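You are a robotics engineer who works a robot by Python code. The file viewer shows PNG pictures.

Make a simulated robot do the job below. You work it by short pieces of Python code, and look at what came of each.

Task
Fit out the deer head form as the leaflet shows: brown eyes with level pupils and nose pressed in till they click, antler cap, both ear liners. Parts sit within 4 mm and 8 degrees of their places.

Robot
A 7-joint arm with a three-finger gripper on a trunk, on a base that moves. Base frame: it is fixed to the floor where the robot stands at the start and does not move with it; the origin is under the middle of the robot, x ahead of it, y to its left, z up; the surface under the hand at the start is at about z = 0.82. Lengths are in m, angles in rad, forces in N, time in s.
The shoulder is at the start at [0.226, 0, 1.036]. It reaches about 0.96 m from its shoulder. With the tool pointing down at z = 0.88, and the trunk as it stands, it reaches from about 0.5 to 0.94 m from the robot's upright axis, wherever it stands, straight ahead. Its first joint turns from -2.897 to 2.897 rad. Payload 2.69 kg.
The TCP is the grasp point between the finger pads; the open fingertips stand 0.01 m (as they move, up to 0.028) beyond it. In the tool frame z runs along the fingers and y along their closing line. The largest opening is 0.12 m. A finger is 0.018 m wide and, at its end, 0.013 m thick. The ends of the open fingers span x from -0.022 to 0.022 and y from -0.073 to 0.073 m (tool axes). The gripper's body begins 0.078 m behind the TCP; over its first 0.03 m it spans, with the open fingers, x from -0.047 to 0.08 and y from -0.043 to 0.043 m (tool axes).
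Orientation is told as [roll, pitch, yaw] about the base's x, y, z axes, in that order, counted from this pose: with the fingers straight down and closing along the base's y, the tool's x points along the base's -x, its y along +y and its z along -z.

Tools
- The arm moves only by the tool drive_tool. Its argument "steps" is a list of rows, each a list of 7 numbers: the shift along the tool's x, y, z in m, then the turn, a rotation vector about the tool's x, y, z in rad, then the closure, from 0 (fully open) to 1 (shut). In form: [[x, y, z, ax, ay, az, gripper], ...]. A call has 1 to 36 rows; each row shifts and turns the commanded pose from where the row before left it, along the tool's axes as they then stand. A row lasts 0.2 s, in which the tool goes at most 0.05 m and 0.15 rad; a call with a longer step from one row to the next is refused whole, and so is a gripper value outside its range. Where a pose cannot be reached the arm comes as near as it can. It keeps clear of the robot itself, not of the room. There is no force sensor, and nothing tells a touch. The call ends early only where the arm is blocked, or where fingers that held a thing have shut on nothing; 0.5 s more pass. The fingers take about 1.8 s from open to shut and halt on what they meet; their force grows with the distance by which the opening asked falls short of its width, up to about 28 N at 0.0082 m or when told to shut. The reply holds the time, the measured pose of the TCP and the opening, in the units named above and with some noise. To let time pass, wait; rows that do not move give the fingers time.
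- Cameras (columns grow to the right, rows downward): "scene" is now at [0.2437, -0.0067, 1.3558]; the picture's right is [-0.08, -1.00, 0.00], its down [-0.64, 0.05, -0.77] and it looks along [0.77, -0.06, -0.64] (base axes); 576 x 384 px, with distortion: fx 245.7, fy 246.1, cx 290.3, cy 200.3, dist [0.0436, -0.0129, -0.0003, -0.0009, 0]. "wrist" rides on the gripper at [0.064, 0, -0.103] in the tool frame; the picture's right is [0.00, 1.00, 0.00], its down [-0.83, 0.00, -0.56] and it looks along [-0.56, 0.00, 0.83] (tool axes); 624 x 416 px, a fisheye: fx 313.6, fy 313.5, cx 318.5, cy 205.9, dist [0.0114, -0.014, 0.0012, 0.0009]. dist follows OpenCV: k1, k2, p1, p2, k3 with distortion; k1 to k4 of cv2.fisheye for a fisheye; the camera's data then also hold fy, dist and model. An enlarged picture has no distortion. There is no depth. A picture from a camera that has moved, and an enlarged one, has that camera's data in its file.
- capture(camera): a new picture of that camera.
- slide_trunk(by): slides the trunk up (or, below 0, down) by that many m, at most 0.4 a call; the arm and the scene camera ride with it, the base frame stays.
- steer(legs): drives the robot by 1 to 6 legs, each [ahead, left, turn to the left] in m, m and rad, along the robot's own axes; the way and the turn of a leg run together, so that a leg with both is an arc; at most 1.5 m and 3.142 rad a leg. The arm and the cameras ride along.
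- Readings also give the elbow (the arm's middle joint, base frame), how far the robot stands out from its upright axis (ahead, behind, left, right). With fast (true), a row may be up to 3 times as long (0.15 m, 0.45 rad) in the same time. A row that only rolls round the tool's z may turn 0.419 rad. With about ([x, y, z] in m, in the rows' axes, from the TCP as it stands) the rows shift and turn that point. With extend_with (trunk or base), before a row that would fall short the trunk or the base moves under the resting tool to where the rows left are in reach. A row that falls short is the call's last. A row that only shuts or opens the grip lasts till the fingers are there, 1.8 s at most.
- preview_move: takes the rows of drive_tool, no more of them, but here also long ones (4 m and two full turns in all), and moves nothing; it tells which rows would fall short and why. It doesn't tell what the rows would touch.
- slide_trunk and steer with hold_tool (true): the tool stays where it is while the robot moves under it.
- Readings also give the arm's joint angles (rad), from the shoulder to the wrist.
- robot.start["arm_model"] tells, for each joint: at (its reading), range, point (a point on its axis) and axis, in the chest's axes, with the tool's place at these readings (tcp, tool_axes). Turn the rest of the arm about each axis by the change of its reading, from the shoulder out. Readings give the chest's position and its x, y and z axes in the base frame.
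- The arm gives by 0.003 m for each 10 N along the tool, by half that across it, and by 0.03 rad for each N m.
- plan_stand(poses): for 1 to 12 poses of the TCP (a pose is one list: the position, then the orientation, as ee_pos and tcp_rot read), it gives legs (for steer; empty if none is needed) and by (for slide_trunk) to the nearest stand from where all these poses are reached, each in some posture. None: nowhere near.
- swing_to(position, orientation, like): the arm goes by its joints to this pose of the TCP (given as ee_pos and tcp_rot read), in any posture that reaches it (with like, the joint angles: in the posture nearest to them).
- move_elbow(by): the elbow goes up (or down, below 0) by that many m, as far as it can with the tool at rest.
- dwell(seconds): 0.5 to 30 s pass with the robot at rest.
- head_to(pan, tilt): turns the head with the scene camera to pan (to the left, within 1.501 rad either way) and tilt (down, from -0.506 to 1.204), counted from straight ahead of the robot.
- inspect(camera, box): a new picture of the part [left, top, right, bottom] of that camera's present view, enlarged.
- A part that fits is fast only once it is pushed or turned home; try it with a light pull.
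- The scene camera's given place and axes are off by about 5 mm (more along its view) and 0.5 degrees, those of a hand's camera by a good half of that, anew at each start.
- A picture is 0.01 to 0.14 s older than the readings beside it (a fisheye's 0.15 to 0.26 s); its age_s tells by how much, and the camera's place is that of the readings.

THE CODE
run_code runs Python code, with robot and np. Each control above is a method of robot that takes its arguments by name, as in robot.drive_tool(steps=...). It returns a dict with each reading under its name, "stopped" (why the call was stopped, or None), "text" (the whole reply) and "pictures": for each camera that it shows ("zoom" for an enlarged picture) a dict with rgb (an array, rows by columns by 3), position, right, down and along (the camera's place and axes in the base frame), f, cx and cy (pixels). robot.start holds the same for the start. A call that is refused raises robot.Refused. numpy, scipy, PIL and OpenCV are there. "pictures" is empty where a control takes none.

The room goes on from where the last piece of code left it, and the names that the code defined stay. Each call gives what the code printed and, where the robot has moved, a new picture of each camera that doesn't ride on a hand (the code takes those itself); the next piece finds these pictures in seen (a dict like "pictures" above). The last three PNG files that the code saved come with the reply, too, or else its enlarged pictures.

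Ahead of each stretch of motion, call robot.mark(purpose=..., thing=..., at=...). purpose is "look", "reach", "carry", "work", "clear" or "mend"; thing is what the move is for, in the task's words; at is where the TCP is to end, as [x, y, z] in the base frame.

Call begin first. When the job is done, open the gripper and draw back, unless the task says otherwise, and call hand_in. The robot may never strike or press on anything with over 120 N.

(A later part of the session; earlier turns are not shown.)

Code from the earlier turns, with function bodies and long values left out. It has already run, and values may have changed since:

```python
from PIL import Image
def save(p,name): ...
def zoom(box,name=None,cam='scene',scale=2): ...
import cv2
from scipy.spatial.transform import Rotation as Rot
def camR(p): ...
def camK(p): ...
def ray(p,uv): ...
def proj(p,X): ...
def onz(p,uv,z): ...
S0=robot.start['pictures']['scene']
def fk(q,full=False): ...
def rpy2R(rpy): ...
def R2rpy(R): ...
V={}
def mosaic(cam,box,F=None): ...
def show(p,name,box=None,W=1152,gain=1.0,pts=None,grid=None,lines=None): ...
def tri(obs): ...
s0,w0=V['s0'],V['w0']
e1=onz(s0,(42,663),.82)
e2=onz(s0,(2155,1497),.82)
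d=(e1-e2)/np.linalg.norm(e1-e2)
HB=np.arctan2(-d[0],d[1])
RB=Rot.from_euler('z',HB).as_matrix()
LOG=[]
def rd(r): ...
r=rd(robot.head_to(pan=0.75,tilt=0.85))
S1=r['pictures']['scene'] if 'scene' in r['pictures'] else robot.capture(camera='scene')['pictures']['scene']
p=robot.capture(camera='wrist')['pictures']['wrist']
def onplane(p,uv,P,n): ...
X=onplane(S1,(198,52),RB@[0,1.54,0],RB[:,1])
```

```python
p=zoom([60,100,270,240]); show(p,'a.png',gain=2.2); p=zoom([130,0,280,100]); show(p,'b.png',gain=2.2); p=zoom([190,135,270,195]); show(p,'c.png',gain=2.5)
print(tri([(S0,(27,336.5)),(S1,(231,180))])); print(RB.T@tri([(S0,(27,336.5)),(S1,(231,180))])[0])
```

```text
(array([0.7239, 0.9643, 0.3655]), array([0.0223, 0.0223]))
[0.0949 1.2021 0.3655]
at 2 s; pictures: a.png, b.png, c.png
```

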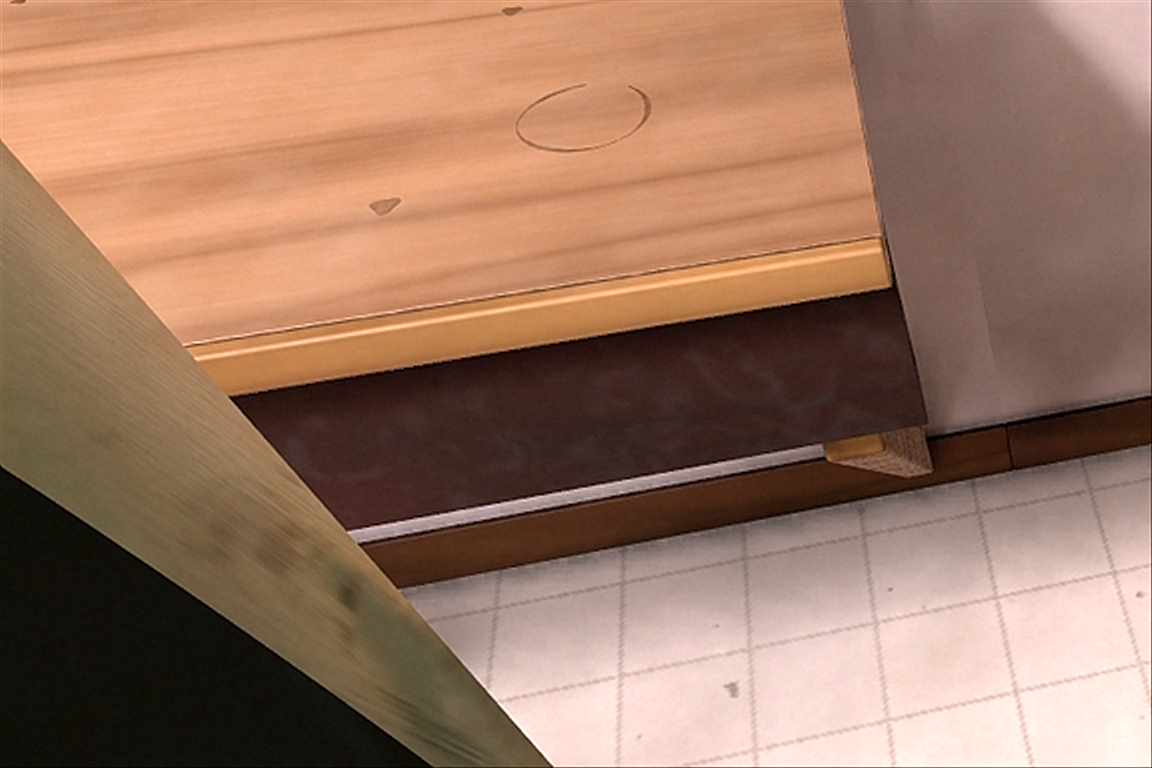

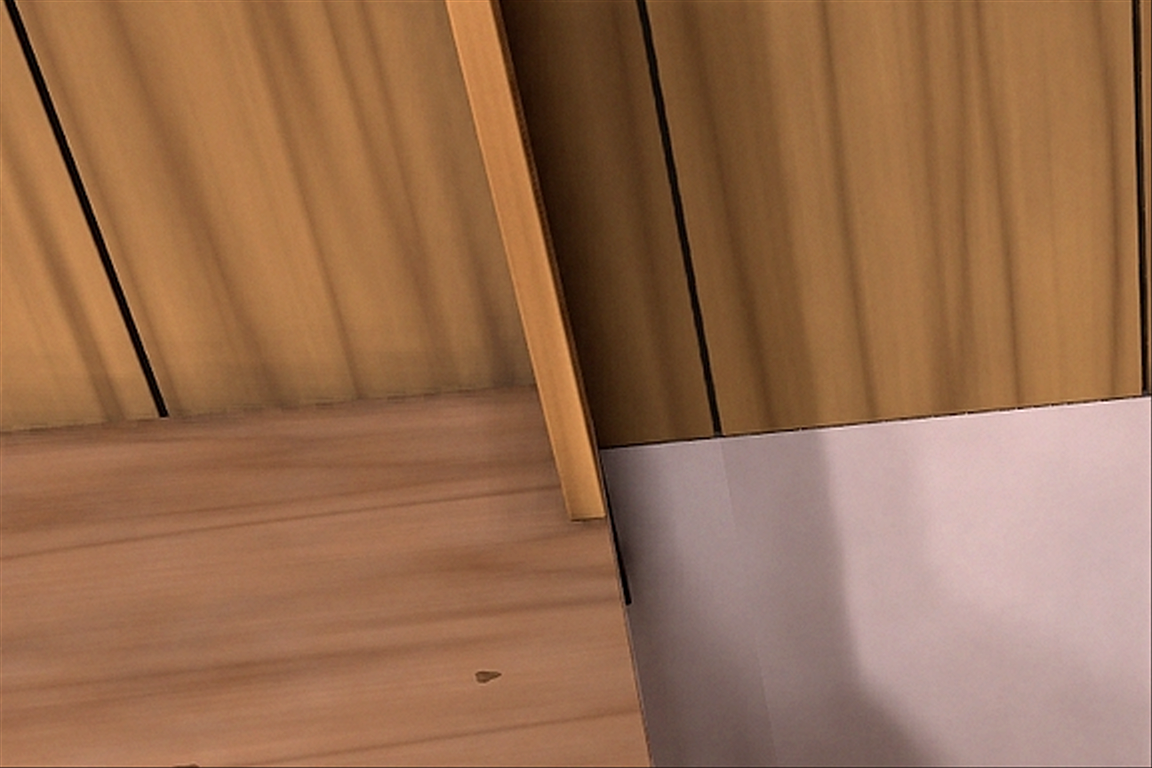

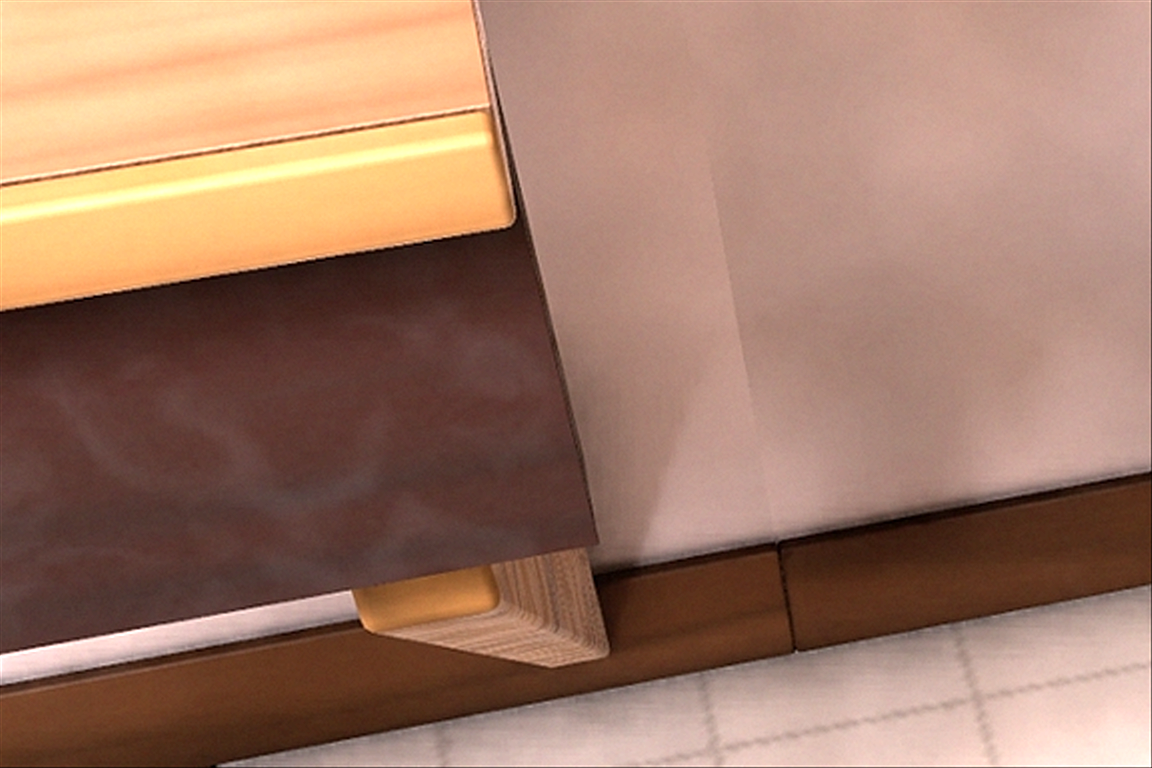

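```python
def rect(p,O,ex,ey,w,h,res,name=None,gain=1.5,tick=0.01,pts=None):
    # image right=ex, image down=ey, centre O
    nx=int(w/res);ny=int(h/res)
    a,b=np.meshgrid((np.arange(nx)-nx//2)*res,(np.arange(ny)-ny//2)*res)
    X=np.array(O)+a.reshape(-1,1)*np.array(ex)+b.reshape(-1,1)*np.array(ey)
    if p.get('dist') is None:
        Xc=(X-np.array(p['position']))@camR(p); uv=Xc[:,:2]/Xc[:,2:]*p['f']+[p['cx'],p['cy']]
    else: uv=proj(p,X)
    uv=uv.reshape(ny,nx,2).astype(np.float32)
    o=cv2.remap(np.asarray(p['rgb']).astype(np.uint8),uv[...,0],uv[...,1],cv2.INTER_CUBIC)
    o=np.clip(o*float(gain),0,255).astype(np.uint8).copy()
    if tick:
        for k in range(-int(w/2/tick),int(w/2/tick)+1):
            x=int(round(nx//2+k*tick/res)); cv2.line(o,(x,0),(x,8),(255,255,255)); cv2.putText(o,'%g'%round(k*tick*1000,1),(x+2,20),0,.35,(255,255,255))
        for k in range(-int(h/2/tick),int(h/2/tick)+1):
            y=int(round(ny//2+k*tick/res)); cv2.line(o,(0,y),(8,y),(255,255,255)); cv2.putText(o,'%g'%round(k*tick*1000,1),(10,y+4),0,.35,(255,255,255))
        cv2.drawMarker(o,(nx//2,ny//2),(0,255,0),cv2.MARKER_CROSS,9,1)
    if name: Image.fromarray(o).save(name)
    return o
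s1=V['s1']; U,Vv,Z=RB.T
print('formscrewL',RB.T@onz(s1,(902,594),.838))
print('nose',tri([(s1,(965,628)),(w0,(2950,1835))]),RB.T@tri([(s1,(965,628)),(w0,(2950,1835))])[0])
o1=rect(s0,RB@[.79,.68,.860],-Vv,-U,.4,.16,.00035,tick=.02);o2=rect(s1,RB@[.79,.68,.860],-Vv,-U,.4,.16,.00035,tick=.02)
Image.fromarray(np.vstack([o1,o2])).save('a.png')
# leaflet panel rectified
p=zoom([500,115,576,190]); show(p,'b.png',gain=1.5,grid=50)
```

```text
formscrewL [0.924  0.4373 0.838 ]
nose (array([ 0.8437, -0.1078,  0.945 ]), array([0.0016, 0.0016])) [0.7703 0.3608 0.945 ]
at 2 s; pictures: a.png, b.png
```

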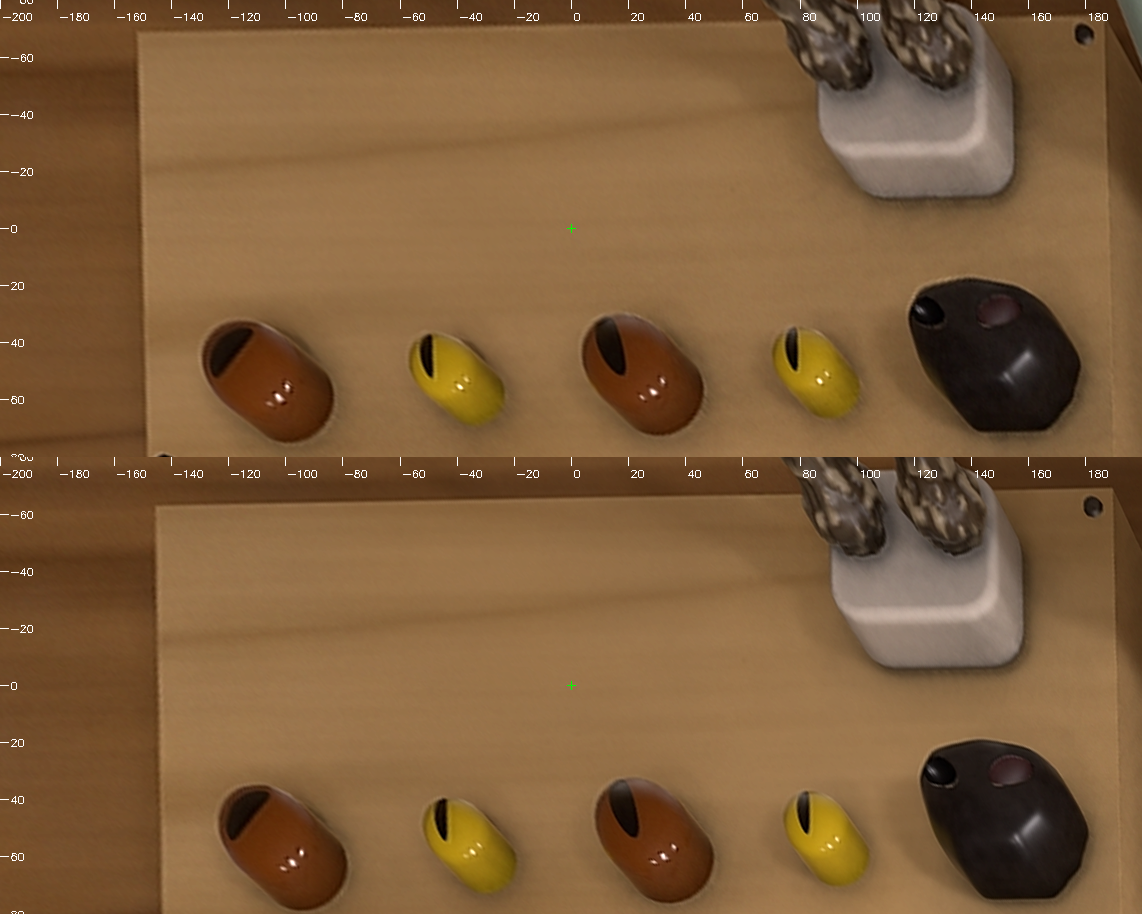

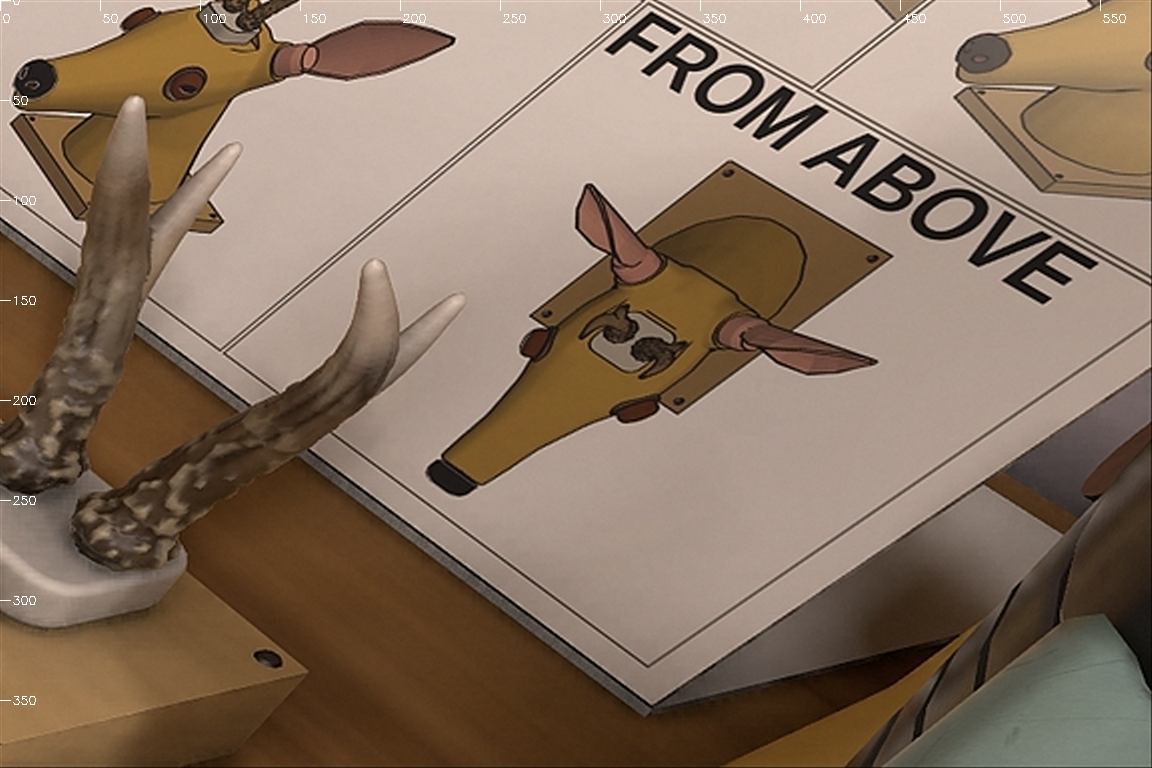

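```python
from scipy.interpolate import CubicSpline,PchipInterpolator
from scipy.spatial.transform import RotationSpline
ST=dict(p=np.array([0.5728,-0.434,1.0]),R=rpy2R([0,0,0]),g=0.0)
def rv(R): return Rot.from_matrix(R).as_rotvec()
def Rv(v): return Rot.from_rotvec(v).as_matrix()
def frame(z,x):
    z=np.array(z,float);z/=np.linalg.norm(z);x=np.array(x,float);x=x-z*(x@z);x/=np.linalg.norm(x);return np.array([x,np.cross(z,x),z]).T
def hd(deg,el=0): a=np.radians(deg);e=np.radians(el);return np.array([np.cos(a)*np.cos(e),np.sin(a)*np.cos(e),np.sin(e)])
def path(wps,v=0.045,w=0.135,ease=2,p0=None,R0=None):
    P=[ST['p'] if p0 is None else p0]+[np.array(a[0],float) for a in wps]; Rs=[ST['R'] if R0 is None else R0]+[a[1] for a in wps]
    vs=[a[2] if len(a)>2 else v for a in wps]
    T=np.r_[0,np.cumsum([max(np.linalg.norm(P[i+1]-P[i])/vs[i],np.linalg.norm(rv(Rs[i].T@Rs[i+1]))/w,1e-3) for i in range(len(wps))])]
    ps=PchipInterpolator(T,np.array(P))
    Qs=Rot.from_matrix(np.array(Rs)).as_quat()
    for i in range(1,len(Qs)):
        if Qs[i]@Qs[i-1]<0: Qs[i]*=-1
    qs=PchipInterpolator(T,Qs)
    n=max(1,int(np.ceil(T[-1]+ease-1e-6)))
    while True:
        k=np.arange(n); sp=np.minimum(1,np.minimum(k+1,n-k)/(ease+1)); t=np.cumsum(sp)/sp.sum()*T[-1]
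        poses=[(P[0],Rs[0])]+[(ps(x),Rot.from_quat(qs(x)).as_matrix()) for x in t]
        if all(np.linalg.norm(b[0]-a[0])<0.0495 and np.linalg.norm(rv(a[1].T@b[1]))<0.1485 for a,b in zip(poses,poses[1:])): return poses
        n+=1
def torows(poses,g=None,gspan=(0,1)):
    n=len(poses)-1; g0=ST['g']; g=g0 if g is None else g; rows=[]
    for i,(a,b) in enumerate(zip(poses,poses[1:])):
        f=np.clip(((i+1)/n-gspan[0])/max(1e-6,gspan[1]-gspan[0]),0,1)
        rows.append([*map(float,a[1].T@(b[0]-a[0])),*map(float,rv(a[1].T@b[1])),float(g0+(g-g0)*f)])
    return rows
def brief(r):
    LOG.append({k:v for k,v in r.items() if k!='pictures'}); LOG[-1]['cmd']=(ST['p'].copy(),ST['R'].copy(),ST['g'])
    w=robot.capture(camera='wrist')['pictures']['wrist']; LOG[-1]['wcam']={k:v for k,v in w.items() if k!='rgb'}
    pm=np.array(r['ee_pos']);Rm=rpy2R(r['tcp_rot'])
    print('t',r['time'],'ee',pm,'bench',RB.T@pm,'grip',r['grip_width'],'q',r['joint angles'],'elbow(b)',RB.T@np.array(r['elbow']),'chest',r['chest position'],'stopped',r['stopped'])
    print('   err tool mm',ST['R'].T@(pm-ST['p'])*1000,'mrad',rv(ST['R'].T@Rm)*1000,' cam in cmd tool',ST['R'].T@(w['position']-ST['p'])*1000, 'cam in meas tool',Rm.T@(w['position']-pm)*1000,rv(Rm.T@camR(w)))
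    extra=[l for l in r['text'].split('\n') if l.split(':')[0] not in r]
    if extra: print('   ',extra)
    return w
def run(poses,g=None,gspan=(0,1),**kw):
    rows=torows(poses,g,gspan)
    for i in range(0,len(rows),36):
        r=robot.drive_tool(steps=rows[i:i+36],**kw); j=min(len(rows),i+36)
        ST.update(p=poses[j][0].copy(),R=poses[j][1].copy(),g=rows[j-1][6]); brief(r)
        if r['stopped']: raise RuntimeError('stopped: %s'%r['stopped'])
    return r
def prev(poses):
    rows=torows(poses); 
    if len(rows)>36:
        idx=np.unique(np.linspace(0,len(poses)-1,37).round().astype(int)); rows=torows([poses[i] for i in idx])
    r=robot.preview_move(steps=rows); print(len(poses)-1,'rows;',r['text']); return r
DN=[0,0,-1.]
pp=path([([0.57,-0.07,1.04],frame(DN,hd(-105))),([0.62,0.30,1.03],frame(DN,hd(-30)))])
r=prev(pp); print({k:v for k,v in r.items() if k!='text'})
```

```text
22 rows; every row is in reach
{'stopped': None, 'every row is in reach': '', 'pictures': {}}
at 2 s; pictures: scene
```

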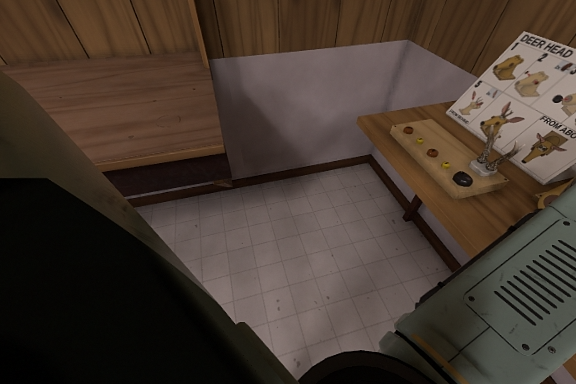

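```python
robot.mark(purpose='reach',thing='brown eye',at=[0.62,0.30,1.03])
r=run(pp,g=0.55)
r=robot.head_to(pan=-0.05,tilt=0.65); brief(r)
V['s2']=mosaic('scene',[150,70,450,270]); show(V['s2'],'a.png',gain=1.4,grid=100)
w=robot.capture(camera='wrist')['pictures']['wrist']; save(w,'b.png')
```

```text
t 6.3 ee [0.6187 0.2998 1.0285] bench [0.3619 0.5845 1.0285] grip 0.0535 q [-1.529, 1.918, 1.297, 1.625, 1.196, 1.813, 0.337] elbow(b) [0.053  0.4284 1.1675] chest [0.1267, 0.0001, 1.0358] stopped None
   err tool mm [-1.0258  0.8232  1.5   ] mrad [-4.996  -4.005   1.9839]  cam in cmd tool [  62.9546   -1.3594 -102.6   ] cam in meas tool [  63.559    -1.7884 -104.3653] [-0.4621 -0.4602  1.5158]
t 7.8 ee [0.6186 0.2993 1.0286] bench [0.3621 0.584  1.0286] grip 0.0535 q [-1.531, 1.92, 1.297, 1.628, 1.197, 1.812, 0.337] elbow(b) [0.0556 0.4275 1.1681] chest [0.1267, 0.0001, 1.0358] stopped None
   err tool mm [-0.8624  1.3062  1.4   ] mrad [ 0.002  -2.      1.9939]  cam in cmd tool [  64.7144    1.0886 -103.3   ] cam in meas tool [  65.3668   -0.3483 -104.8309] [-0.4649 -0.4629  1.517 ]
at 8 s; pictures: scene, a.png, b.png
```

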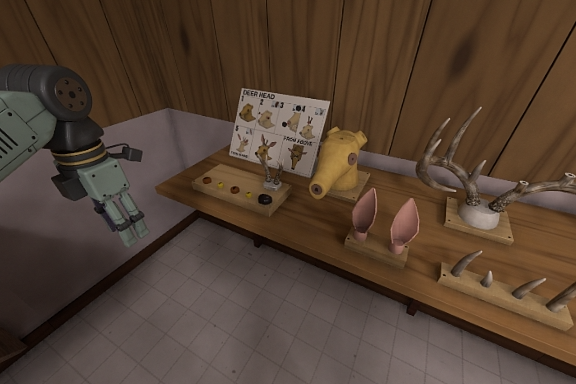

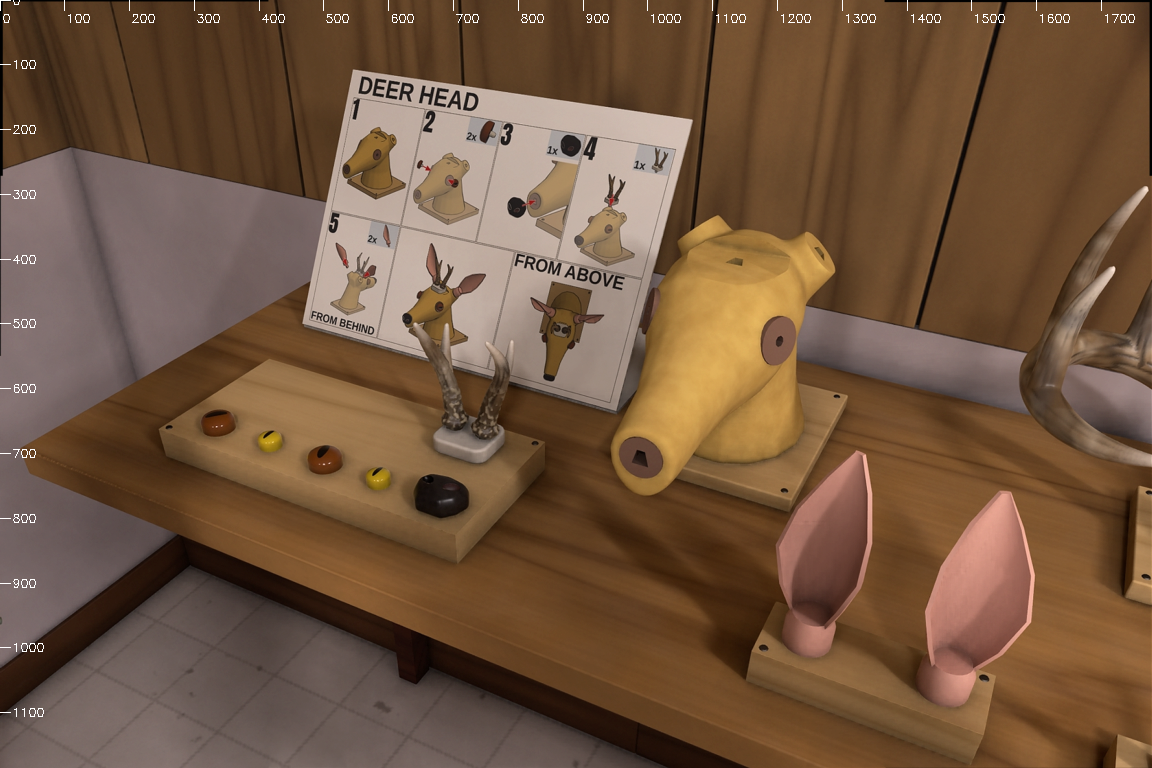

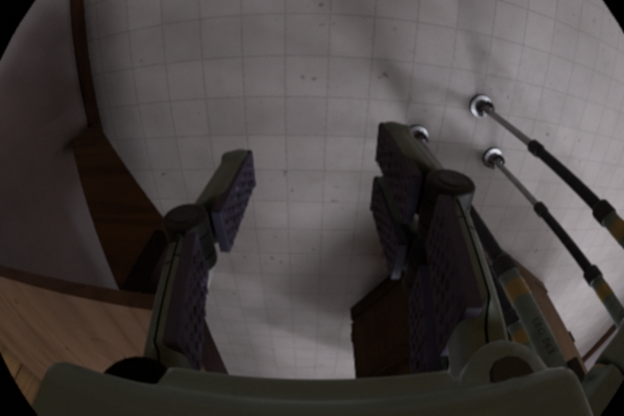

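```python
s2=V['s2']
show(s2,'a.png',box=[930,310,1330,800],W=900,gain=1.5,grid=20)
for n,uv,z in [('FR',(1210,756),.838),('BR',(1291,611),.838),('earscrewR',(1519,1046),.8464),('earscrewL',(1178,999),.8464)]: print(n,RB.T@onz(s2,uv,z))
for n,uv,v in [('nose',(989,706),.361),('cap',(1136,403),.355),('eyeR',(1202,526),.30),('earR',(1264,392),.30),('eyeL',(1005,478),.41)]: print(n,RB.T@onplane(s2,uv,RB@[0,v,0],Vv))
# leaflet rectification
src=np.float32([[545,108],[1069,184],[953,632],[467,501]]); Wd,Hd=1500,1060
Hm=cv2.getPerspectiveTransform(src,np.float32([[0,0],[Wd,0],[Wd,Hd],[0,Hd]]))
A=onz(s2,src[3],.825);B=onz(s2,src[2],.825); print(RB.T@A,RB.T@B,np.linalg.norm(A-B))
ex=(B-A)/np.linalg.norm(B-A); C=onplane(s2,src[0],A,ex);D=onplane(s2,src[1],B,ex); print(RB.T@C,RB.T@D,np.linalg.norm(C-A),np.linalg.norm(D-B))
Image.fromarray(np.clip(cv2.warpPerspective(s2['rgb'],Hm,(Wd,Hd),flags=cv2.INTER_CUBIC)*1.5,0,255).astype(np.uint8)).save('b.png')
V['s2h']=mosaic('scene',[40,120,170,260]); show(V['s2h'],'c.png',W=900,gain=1.8,grid=100)
```

```text
FR [0.9319 0.2791 0.838 ]
BR [1.1213 0.2835 0.838 ]
earscrewR [0.772  0.081  0.8464]
earscrewL [0.7228 0.2283 0.8464]
nose [0.7812 0.361  0.9366]
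cap [0.9399 0.355  1.0406]
eyeR [0.9043 0.3    0.9977]
earR [0.99   0.3    1.0399]
eyeL [0.8986 0.41   1.001 ]
[0.9885 0.9034 0.825 ] [1.0015 0.4817 0.825 ] 0.4218652623494551
[1.1418 0.9081 1.0859] [1.1559 0.4865 1.0841] 0.30265845961585375 0.30165595818623675
at 8 s; pictures: a.png, b.png, c.png
```

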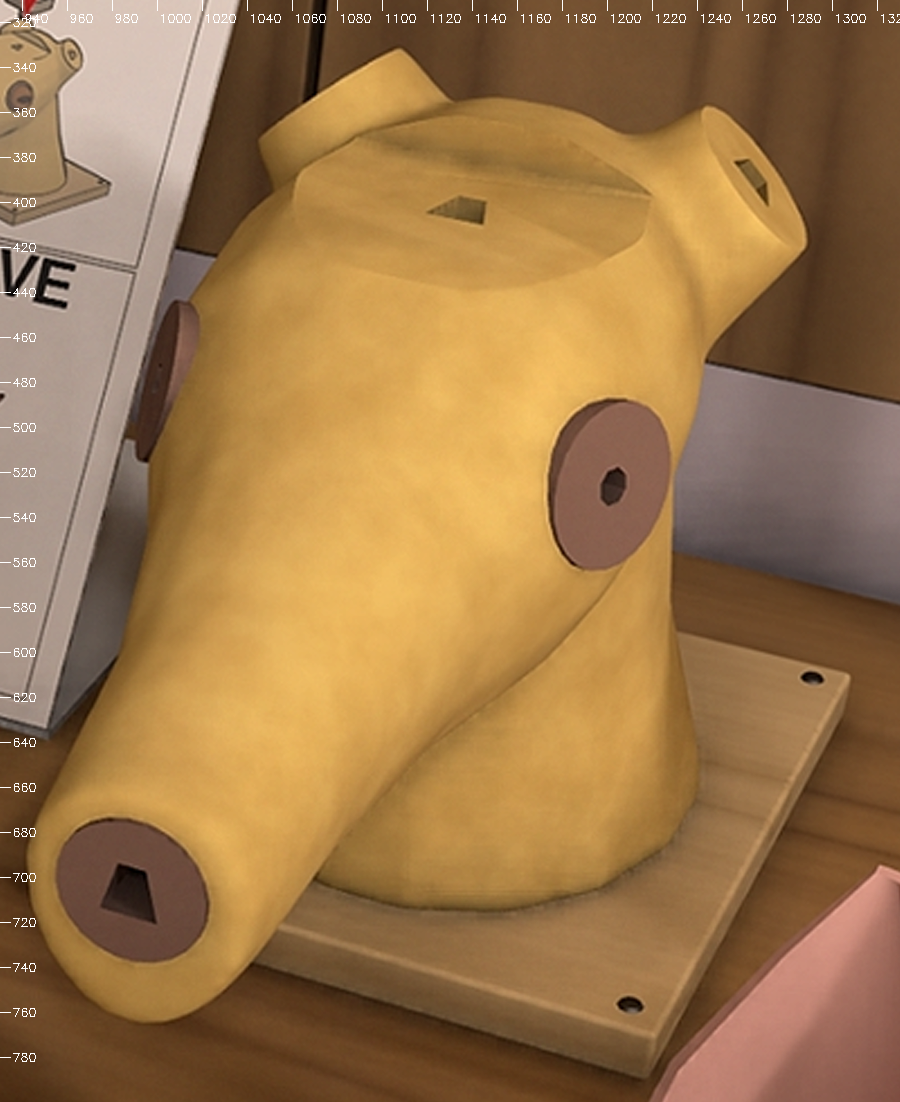

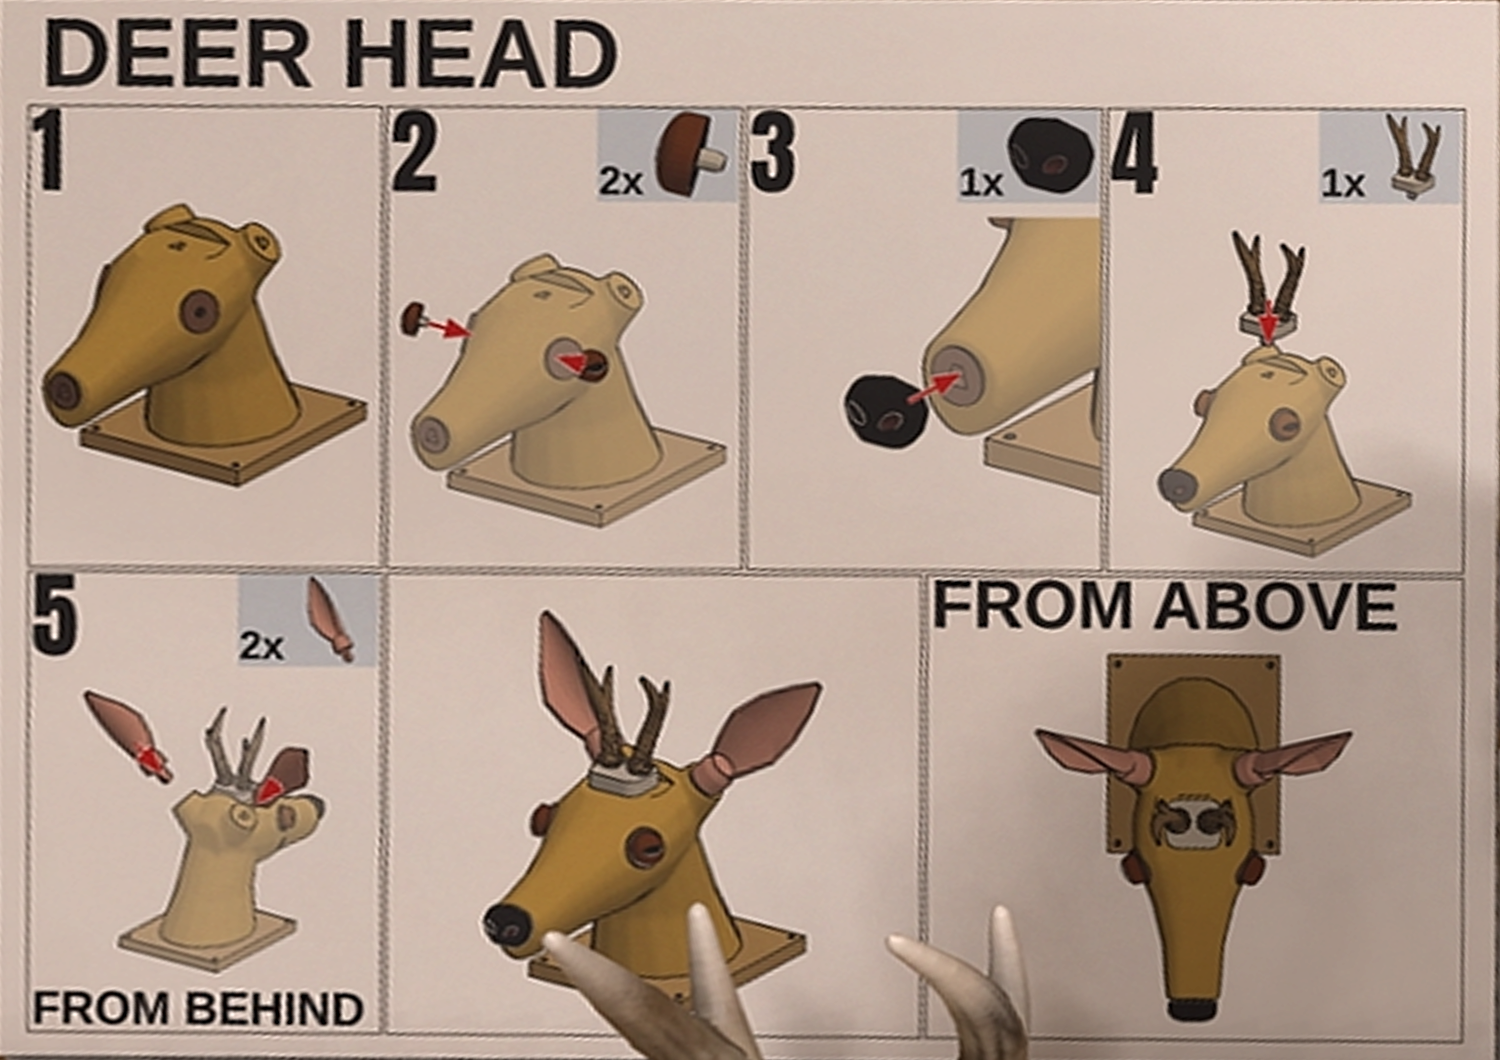

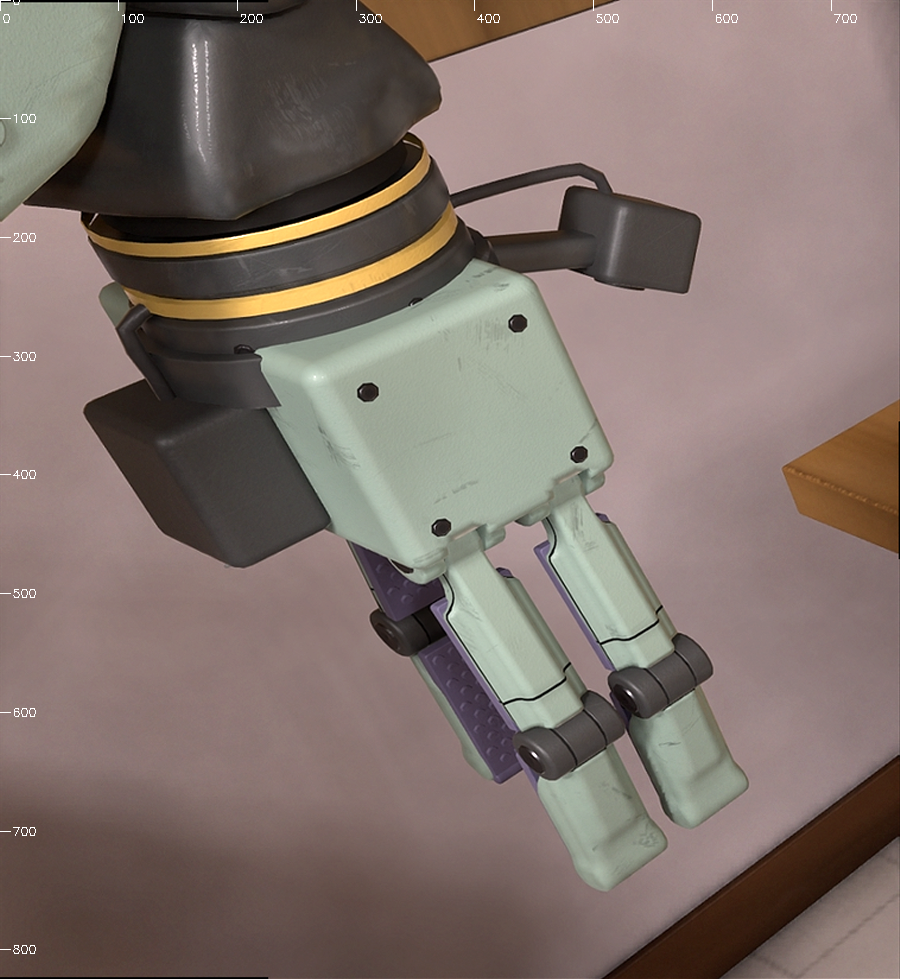

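```python
V['s2r']=mosaic('scene',[395,95,576,260])
V['w2']=mosaic('wrist',[190,105,450,260])
def leg(cur,tgt):
    th=tgt[2]-cur[2]; d=np.array(tgt[:2])-np.array(cur[:2]); a=cur[2]+th/2
    v=np.array([[np.cos(a),np.sin(a)],[-np.sin(a),np.cos(a)]])@d/np.sinc(th/2/np.pi)
    return [float(v[0]),float(v[1]),float(th)]
tg=RB@[0.14,0.39,0]; L=leg([0,0,0],[tg[0],tg[1],HB]); print(L)
at=tg+RB@ST['p']
robot.mark(purpose='reach',thing='brown eye',at=at.tolist())
r=robot.steer(legs=[L]); print(r['text'])
ST.update(p=np.array(r['ee_pos']),R=rpy2R(r['tcp_rot'])); w=brief(r); save(w,'b.png')
V['s3']=mosaic('scene',[60,50,540,320]); show(V['s3'],'a.png',gain=1.4,grid=100,W=1500)
```

```text
[0.24645886625314703, 0.3400029823182809, -0.5651548085517532]
time: 11.2
ee_pos: [1.0116, 0.1751, 1.0295]
tcp_rot: [-0.001, -0.006, 2.049]
grip_width: 0.0535
joint angles: [-1.529, 1.92, 1.297, 1.628, 1.197, 1.812, 0.337]
elbow: [0.7407, 0.3919, 1.1646]
trunk travel left (down, up): [-0.613, 0.0]
robot x, y, heading: [0.3266, 0.255, -0.568]
stands out: [0.701, 0.306, 0.4, 0.306]
chest position: [0.4338, 0.1865, 1.036]
chest axes: [[0.8431, -0.5378, 0.0001], [0.5378, 0.8431, 0.0004], [-0.0003, -0.0002, 1.0]]
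head pan, tilt: [-0.049, 0.648]
t 11.2 ee [1.0116 0.1751 1.0295] bench [0.7605 0.6896 1.0295] grip 0.0535 q [-1.529, 1.92, 1.297, 1.628, 1.197, 1.812, 0.337] elbow(b) [0.4156 0.7276 1.1646] chest [0.4338, 0.1865, 1.036] stopped None
   err tool mm [0. 0. 0.] mrad [0. 0. 0.]  cam in cmd tool [  64.7353   -0.807  -103.4895] cam in meas tool [  64.7353   -0.807  -103.4895] [-0.462  -0.4591  1.5193]
at 11 s; pictures: scene, b.png, a.png
```

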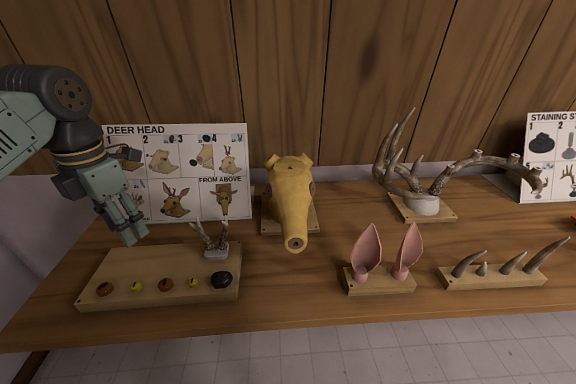

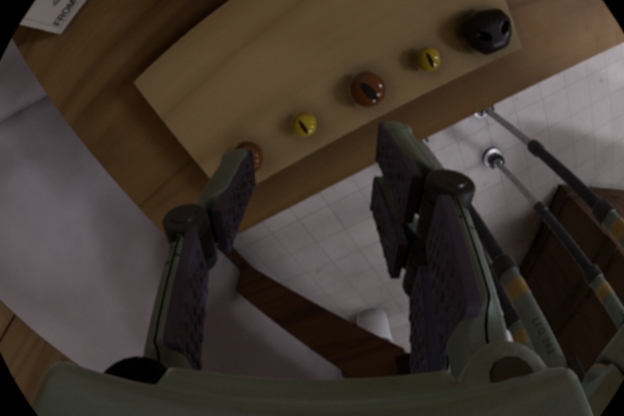

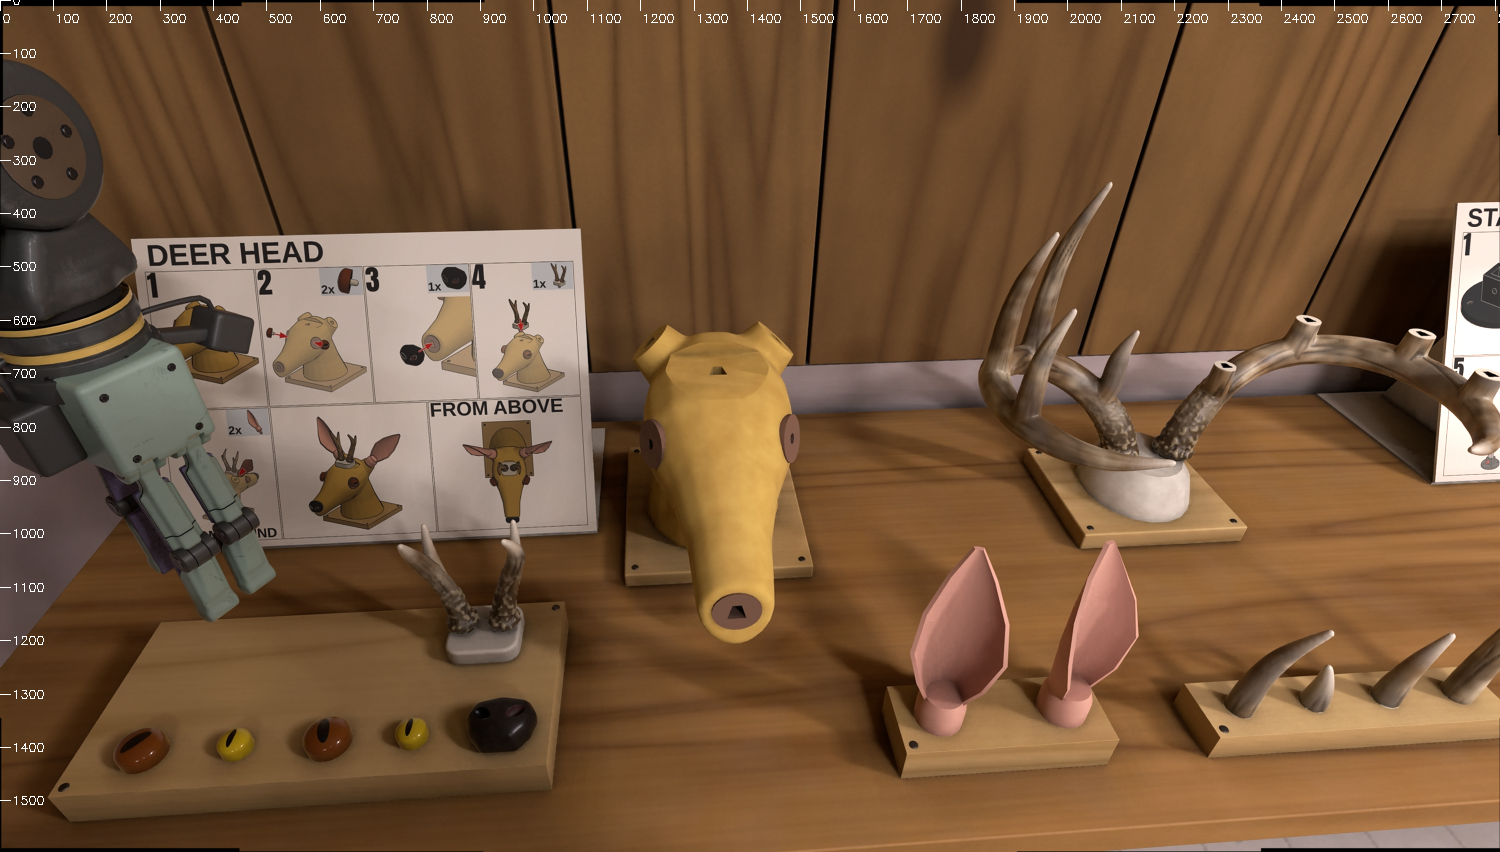

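```python
V['w3']=mosaic('wrist',[130,0,540,190]); V['w3']['log']=LOG[-1]
V['w0']['log']={k:v for k,v in robot.start.items() if k not in('pictures','arm_model')}
show(V['w3'],'a.png',gain=1.8,grid=100,W=1500)
show(V['s2r'],'b.png',gain=1.5,grid=100,W=1100)
show(V['w2'],'c.png',gain=2.5,grid=100,W=1400)
print([ (k,V[k]['rgb'].shape) for k in V])
```

```text
[('s0', (1510, 2555, 3)), ('w0', (2348, 3166, 3)), ('s1', (708, 1109, 3)), ('s2', (1186, 1778, 3)), ('s2h', (825, 758, 3)), ('s2r', (974, 1052, 3)), ('w2', (1031, 1715, 3)), ('s3', (1597, 2809, 3)), ('w3', (1831, 3565, 3))]
at 11 s; pictures: a.png, b.png, c.png
```

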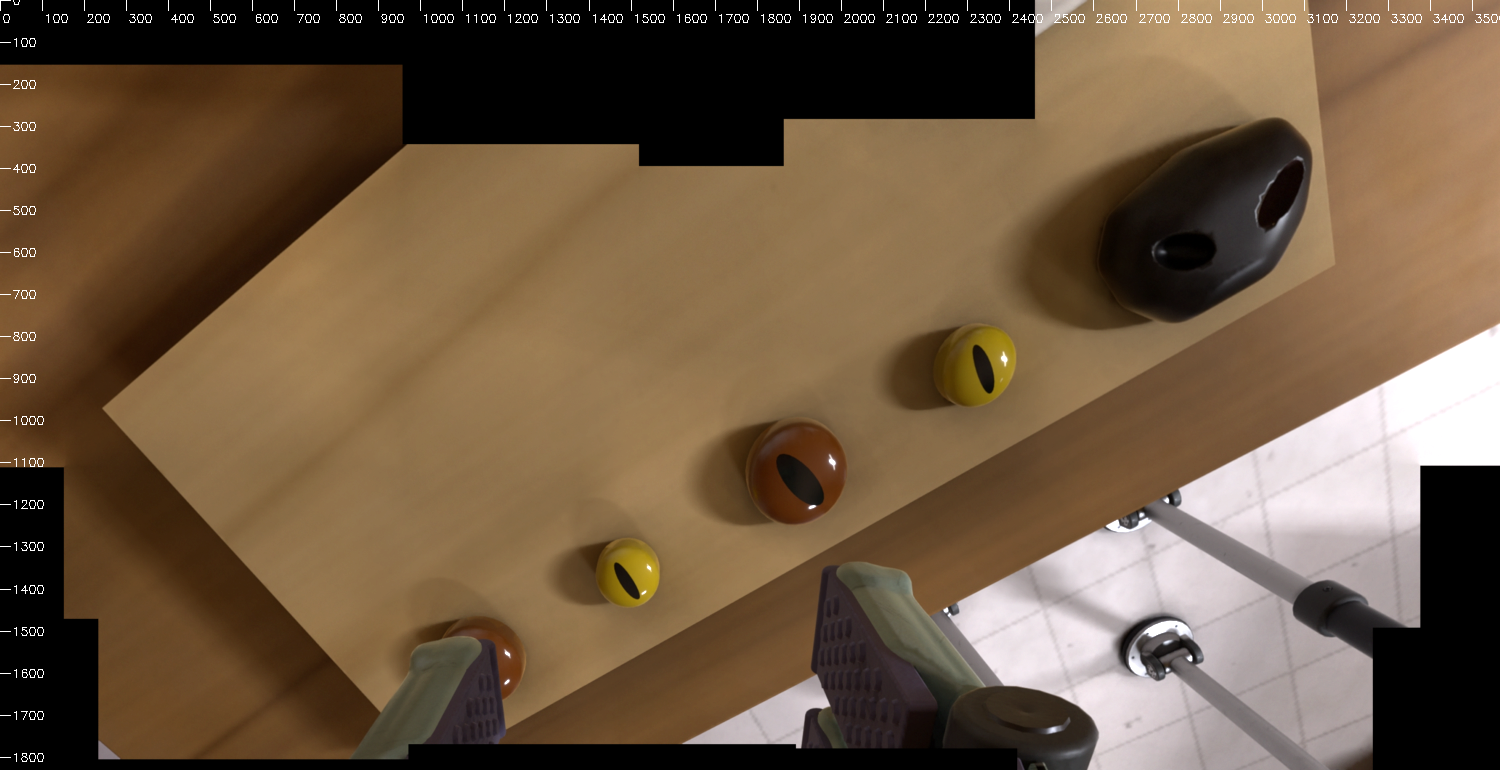

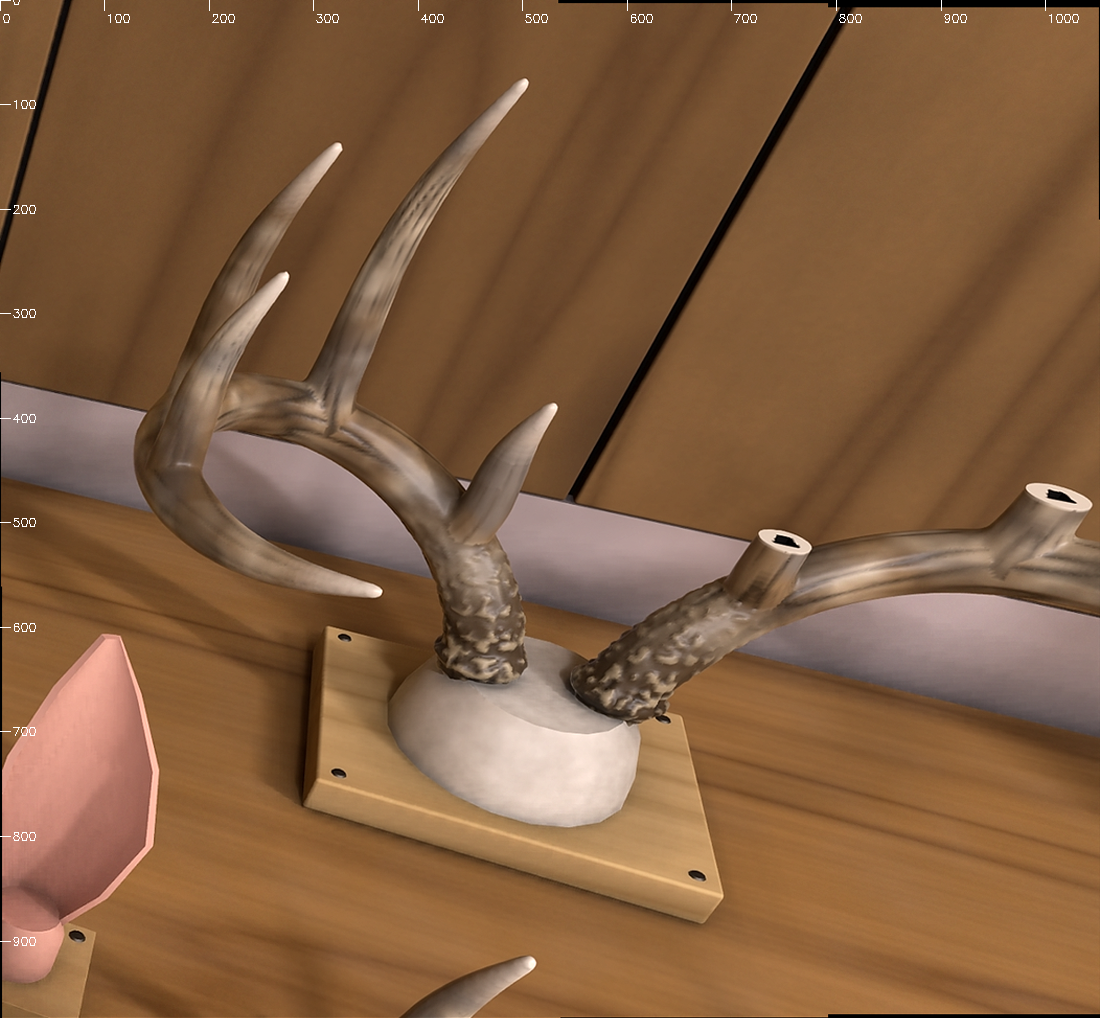

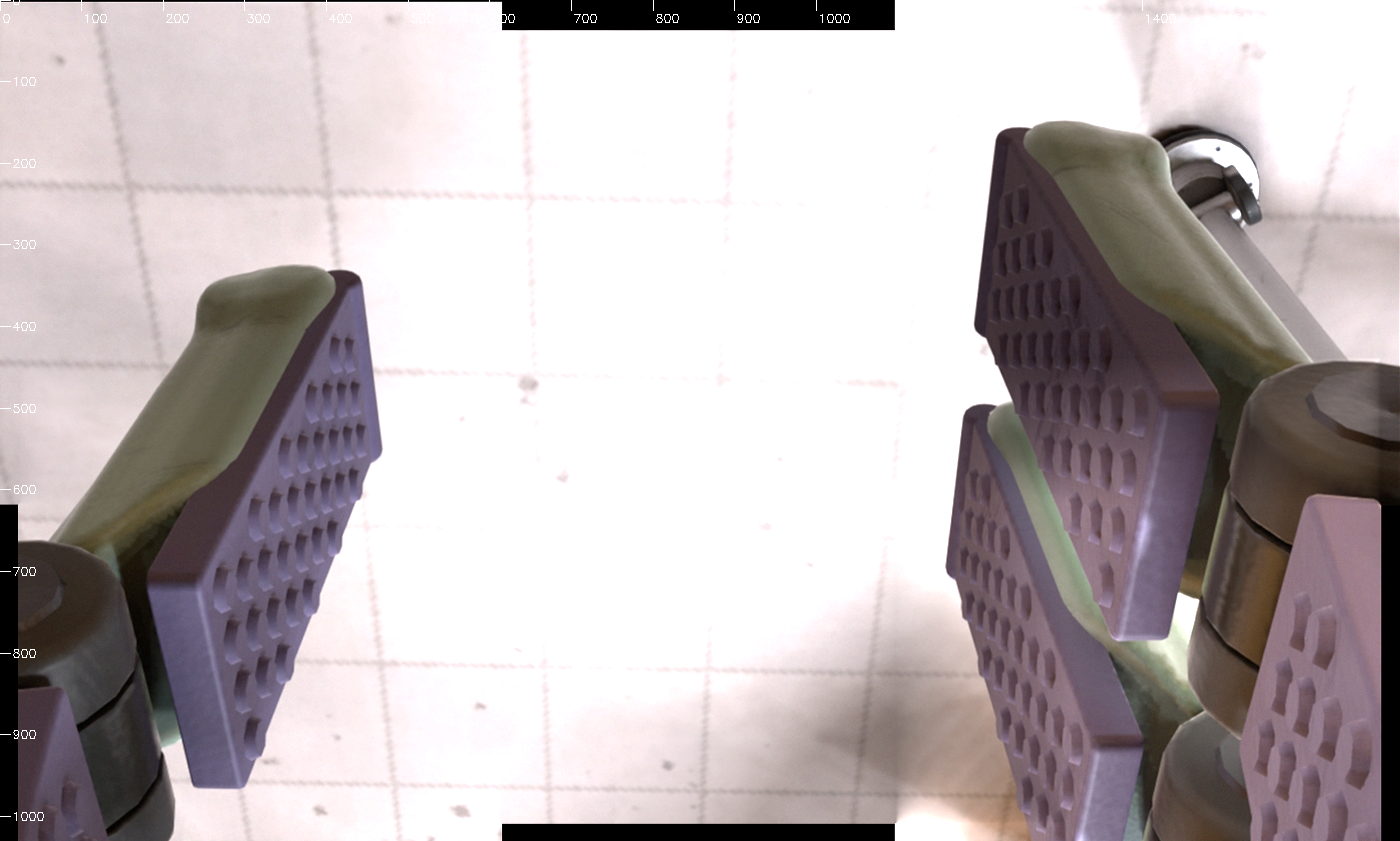

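```python
OBS={}
def blob(p,uv,r,it=3,dark=True):
    g=np.asarray(p['rgb'])[...,0].astype(np.float32); uv=np.array(uv,float)
    for _ in range(it):
        S=4; n=int(2*r*S)+1
        M=np.array([[S,0,-(uv[0]-r)*S],[0,S,-(uv[1]-r)*S]]); a=cv2.warpAffine(g,M,(n,n),flags=cv2.INTER_CUBIC,borderMode=cv2.BORDER_REPLICATE)
        yy,xx=np.mgrid[:n,:n]; rr=np.hypot(xx-r*S,yy-r*S)/(r*S)
        bg=np.median(a[(rr>.75)&(rr<1)]); lo=np.percentile(a[rr<.7],3)
        m=((a<(bg+lo)/2+0.1*(bg-lo))&(rr<1)).astype(np.uint8)
        cs,_=cv2.findContours(m,cv2.RETR_EXTERNAL,cv2.CHAIN_APPROX_NONE); c=cv2.convexHull(max(cs,key=cv2.contourArea)); mo=cv2.moments(c)
        uv=uv-r+np.array([mo['m10'],mo['m01']])/mo['m00']/S
    return uv
def sheet(items,name,r=16,S=5,cols=8,gain=1.8):
    T=[]
    for it in items:
        lab,k,uv=it[:3]; rr=it[3] if len(it)>3 else (r*2 if k[0]=='w' else r)
        o=show(V[k],None,box=[uv[0]-rr,uv[1]-rr,uv[0]+rr,uv[1]+rr+.01],W=2*r*S,gain=gain)[:2*r*S]
        c=r*S; cv2.circle(o,(c,c),1,(0,255,0),-1)
        for d in [(1,0),(-1,0),(0,1),(0,-1)]: cv2.line(o,(c+d[0]*(c-12),c+d[1]*(c-12)),(c+d[0]*c,c+d[1]*c),(0,255,0))
        cv2.putText(o,lab+' '+k,(2,11),0,.4,(255,255,255)); T.append(o)
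    while len(T)%cols: T.append(T[0]*0)
    Image.fromarray(np.vstack([np.hstack(T[i:i+cols]) for i in range(0,len(T),cols)])).save(name)
G={'s2':dict(tFL=(260,659),tBR=(826,684),fFR=(1210,756),fBR=(1291,611),eL=(1178,999),eR=(1519,1046),hR=(1202,526)),
's2r':dict(rBL=(329,609),rFL=(324,739),rFR=(667,837)),
's3':dict(tFL=(119,1474),tBR=(1041,1138),fFL=(1188,1062),fFR=(1501,1046),eL=(1710,1394),tine=(2292,1365),rBL=(1941,846),rFL=(2041,988),rFR=(2308,976),hR=(1484,821),hL=(1219,831)),
's0':dict(tFL=(274,628),tBR=(841,648),eR=(1534,989),tine=(1747,1144),rFL=(1782,835),rBL=(1788,705),rFR=(2110,921)),
's1':dict(tFL=(66,182),tBR=(702,500)),
'w0':dict(eR=(1909,1026),tine=(1676,621),fFR=(2003,1615),rFL=(1132,1332),rBL=(966,1577))}
for k,d in G.items():
    for n,uv in d.items(): OBS[n,k]=blob(V[k],uv,24 if k[0]=='w' else (13 if n[0]=='h' else 11))
G={'s2':dict(p1=(337,639),py1=(414,671),p2=(498,696),py2=(581,727)),'s3':dict(p1=(255,1384),py1=(435,1380),p2=(607,1363),py2=(766,1358)),'w3':dict(p2=(1902,1140),py1=(1490,1379),py2=(2338,877))}
for k,d in G.items():
    for n,uv in d.items(): OBS[n,k]=blob(V[k],uv,(95 if n=='p2' else 68) if k[0]=='w' else (26 if len(n)==2 else 19))
sheet([(n,k,uv)+((100,) if k=='w3' else (30,) if n[0]=='p' else ()) for (n,k),uv in OBS.items()],'a.png')
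s3=V['s3']; show(s3,'b.png',box=[1170,590,1520,910],W=1400,gain=1.4,grid=20); show(s3,'c.png',box=[1300,1090,1460,1210],W=960,gain=1.6,grid=10)
```

```text
at 11 s; pictures: a.png, b.png, c.png
```

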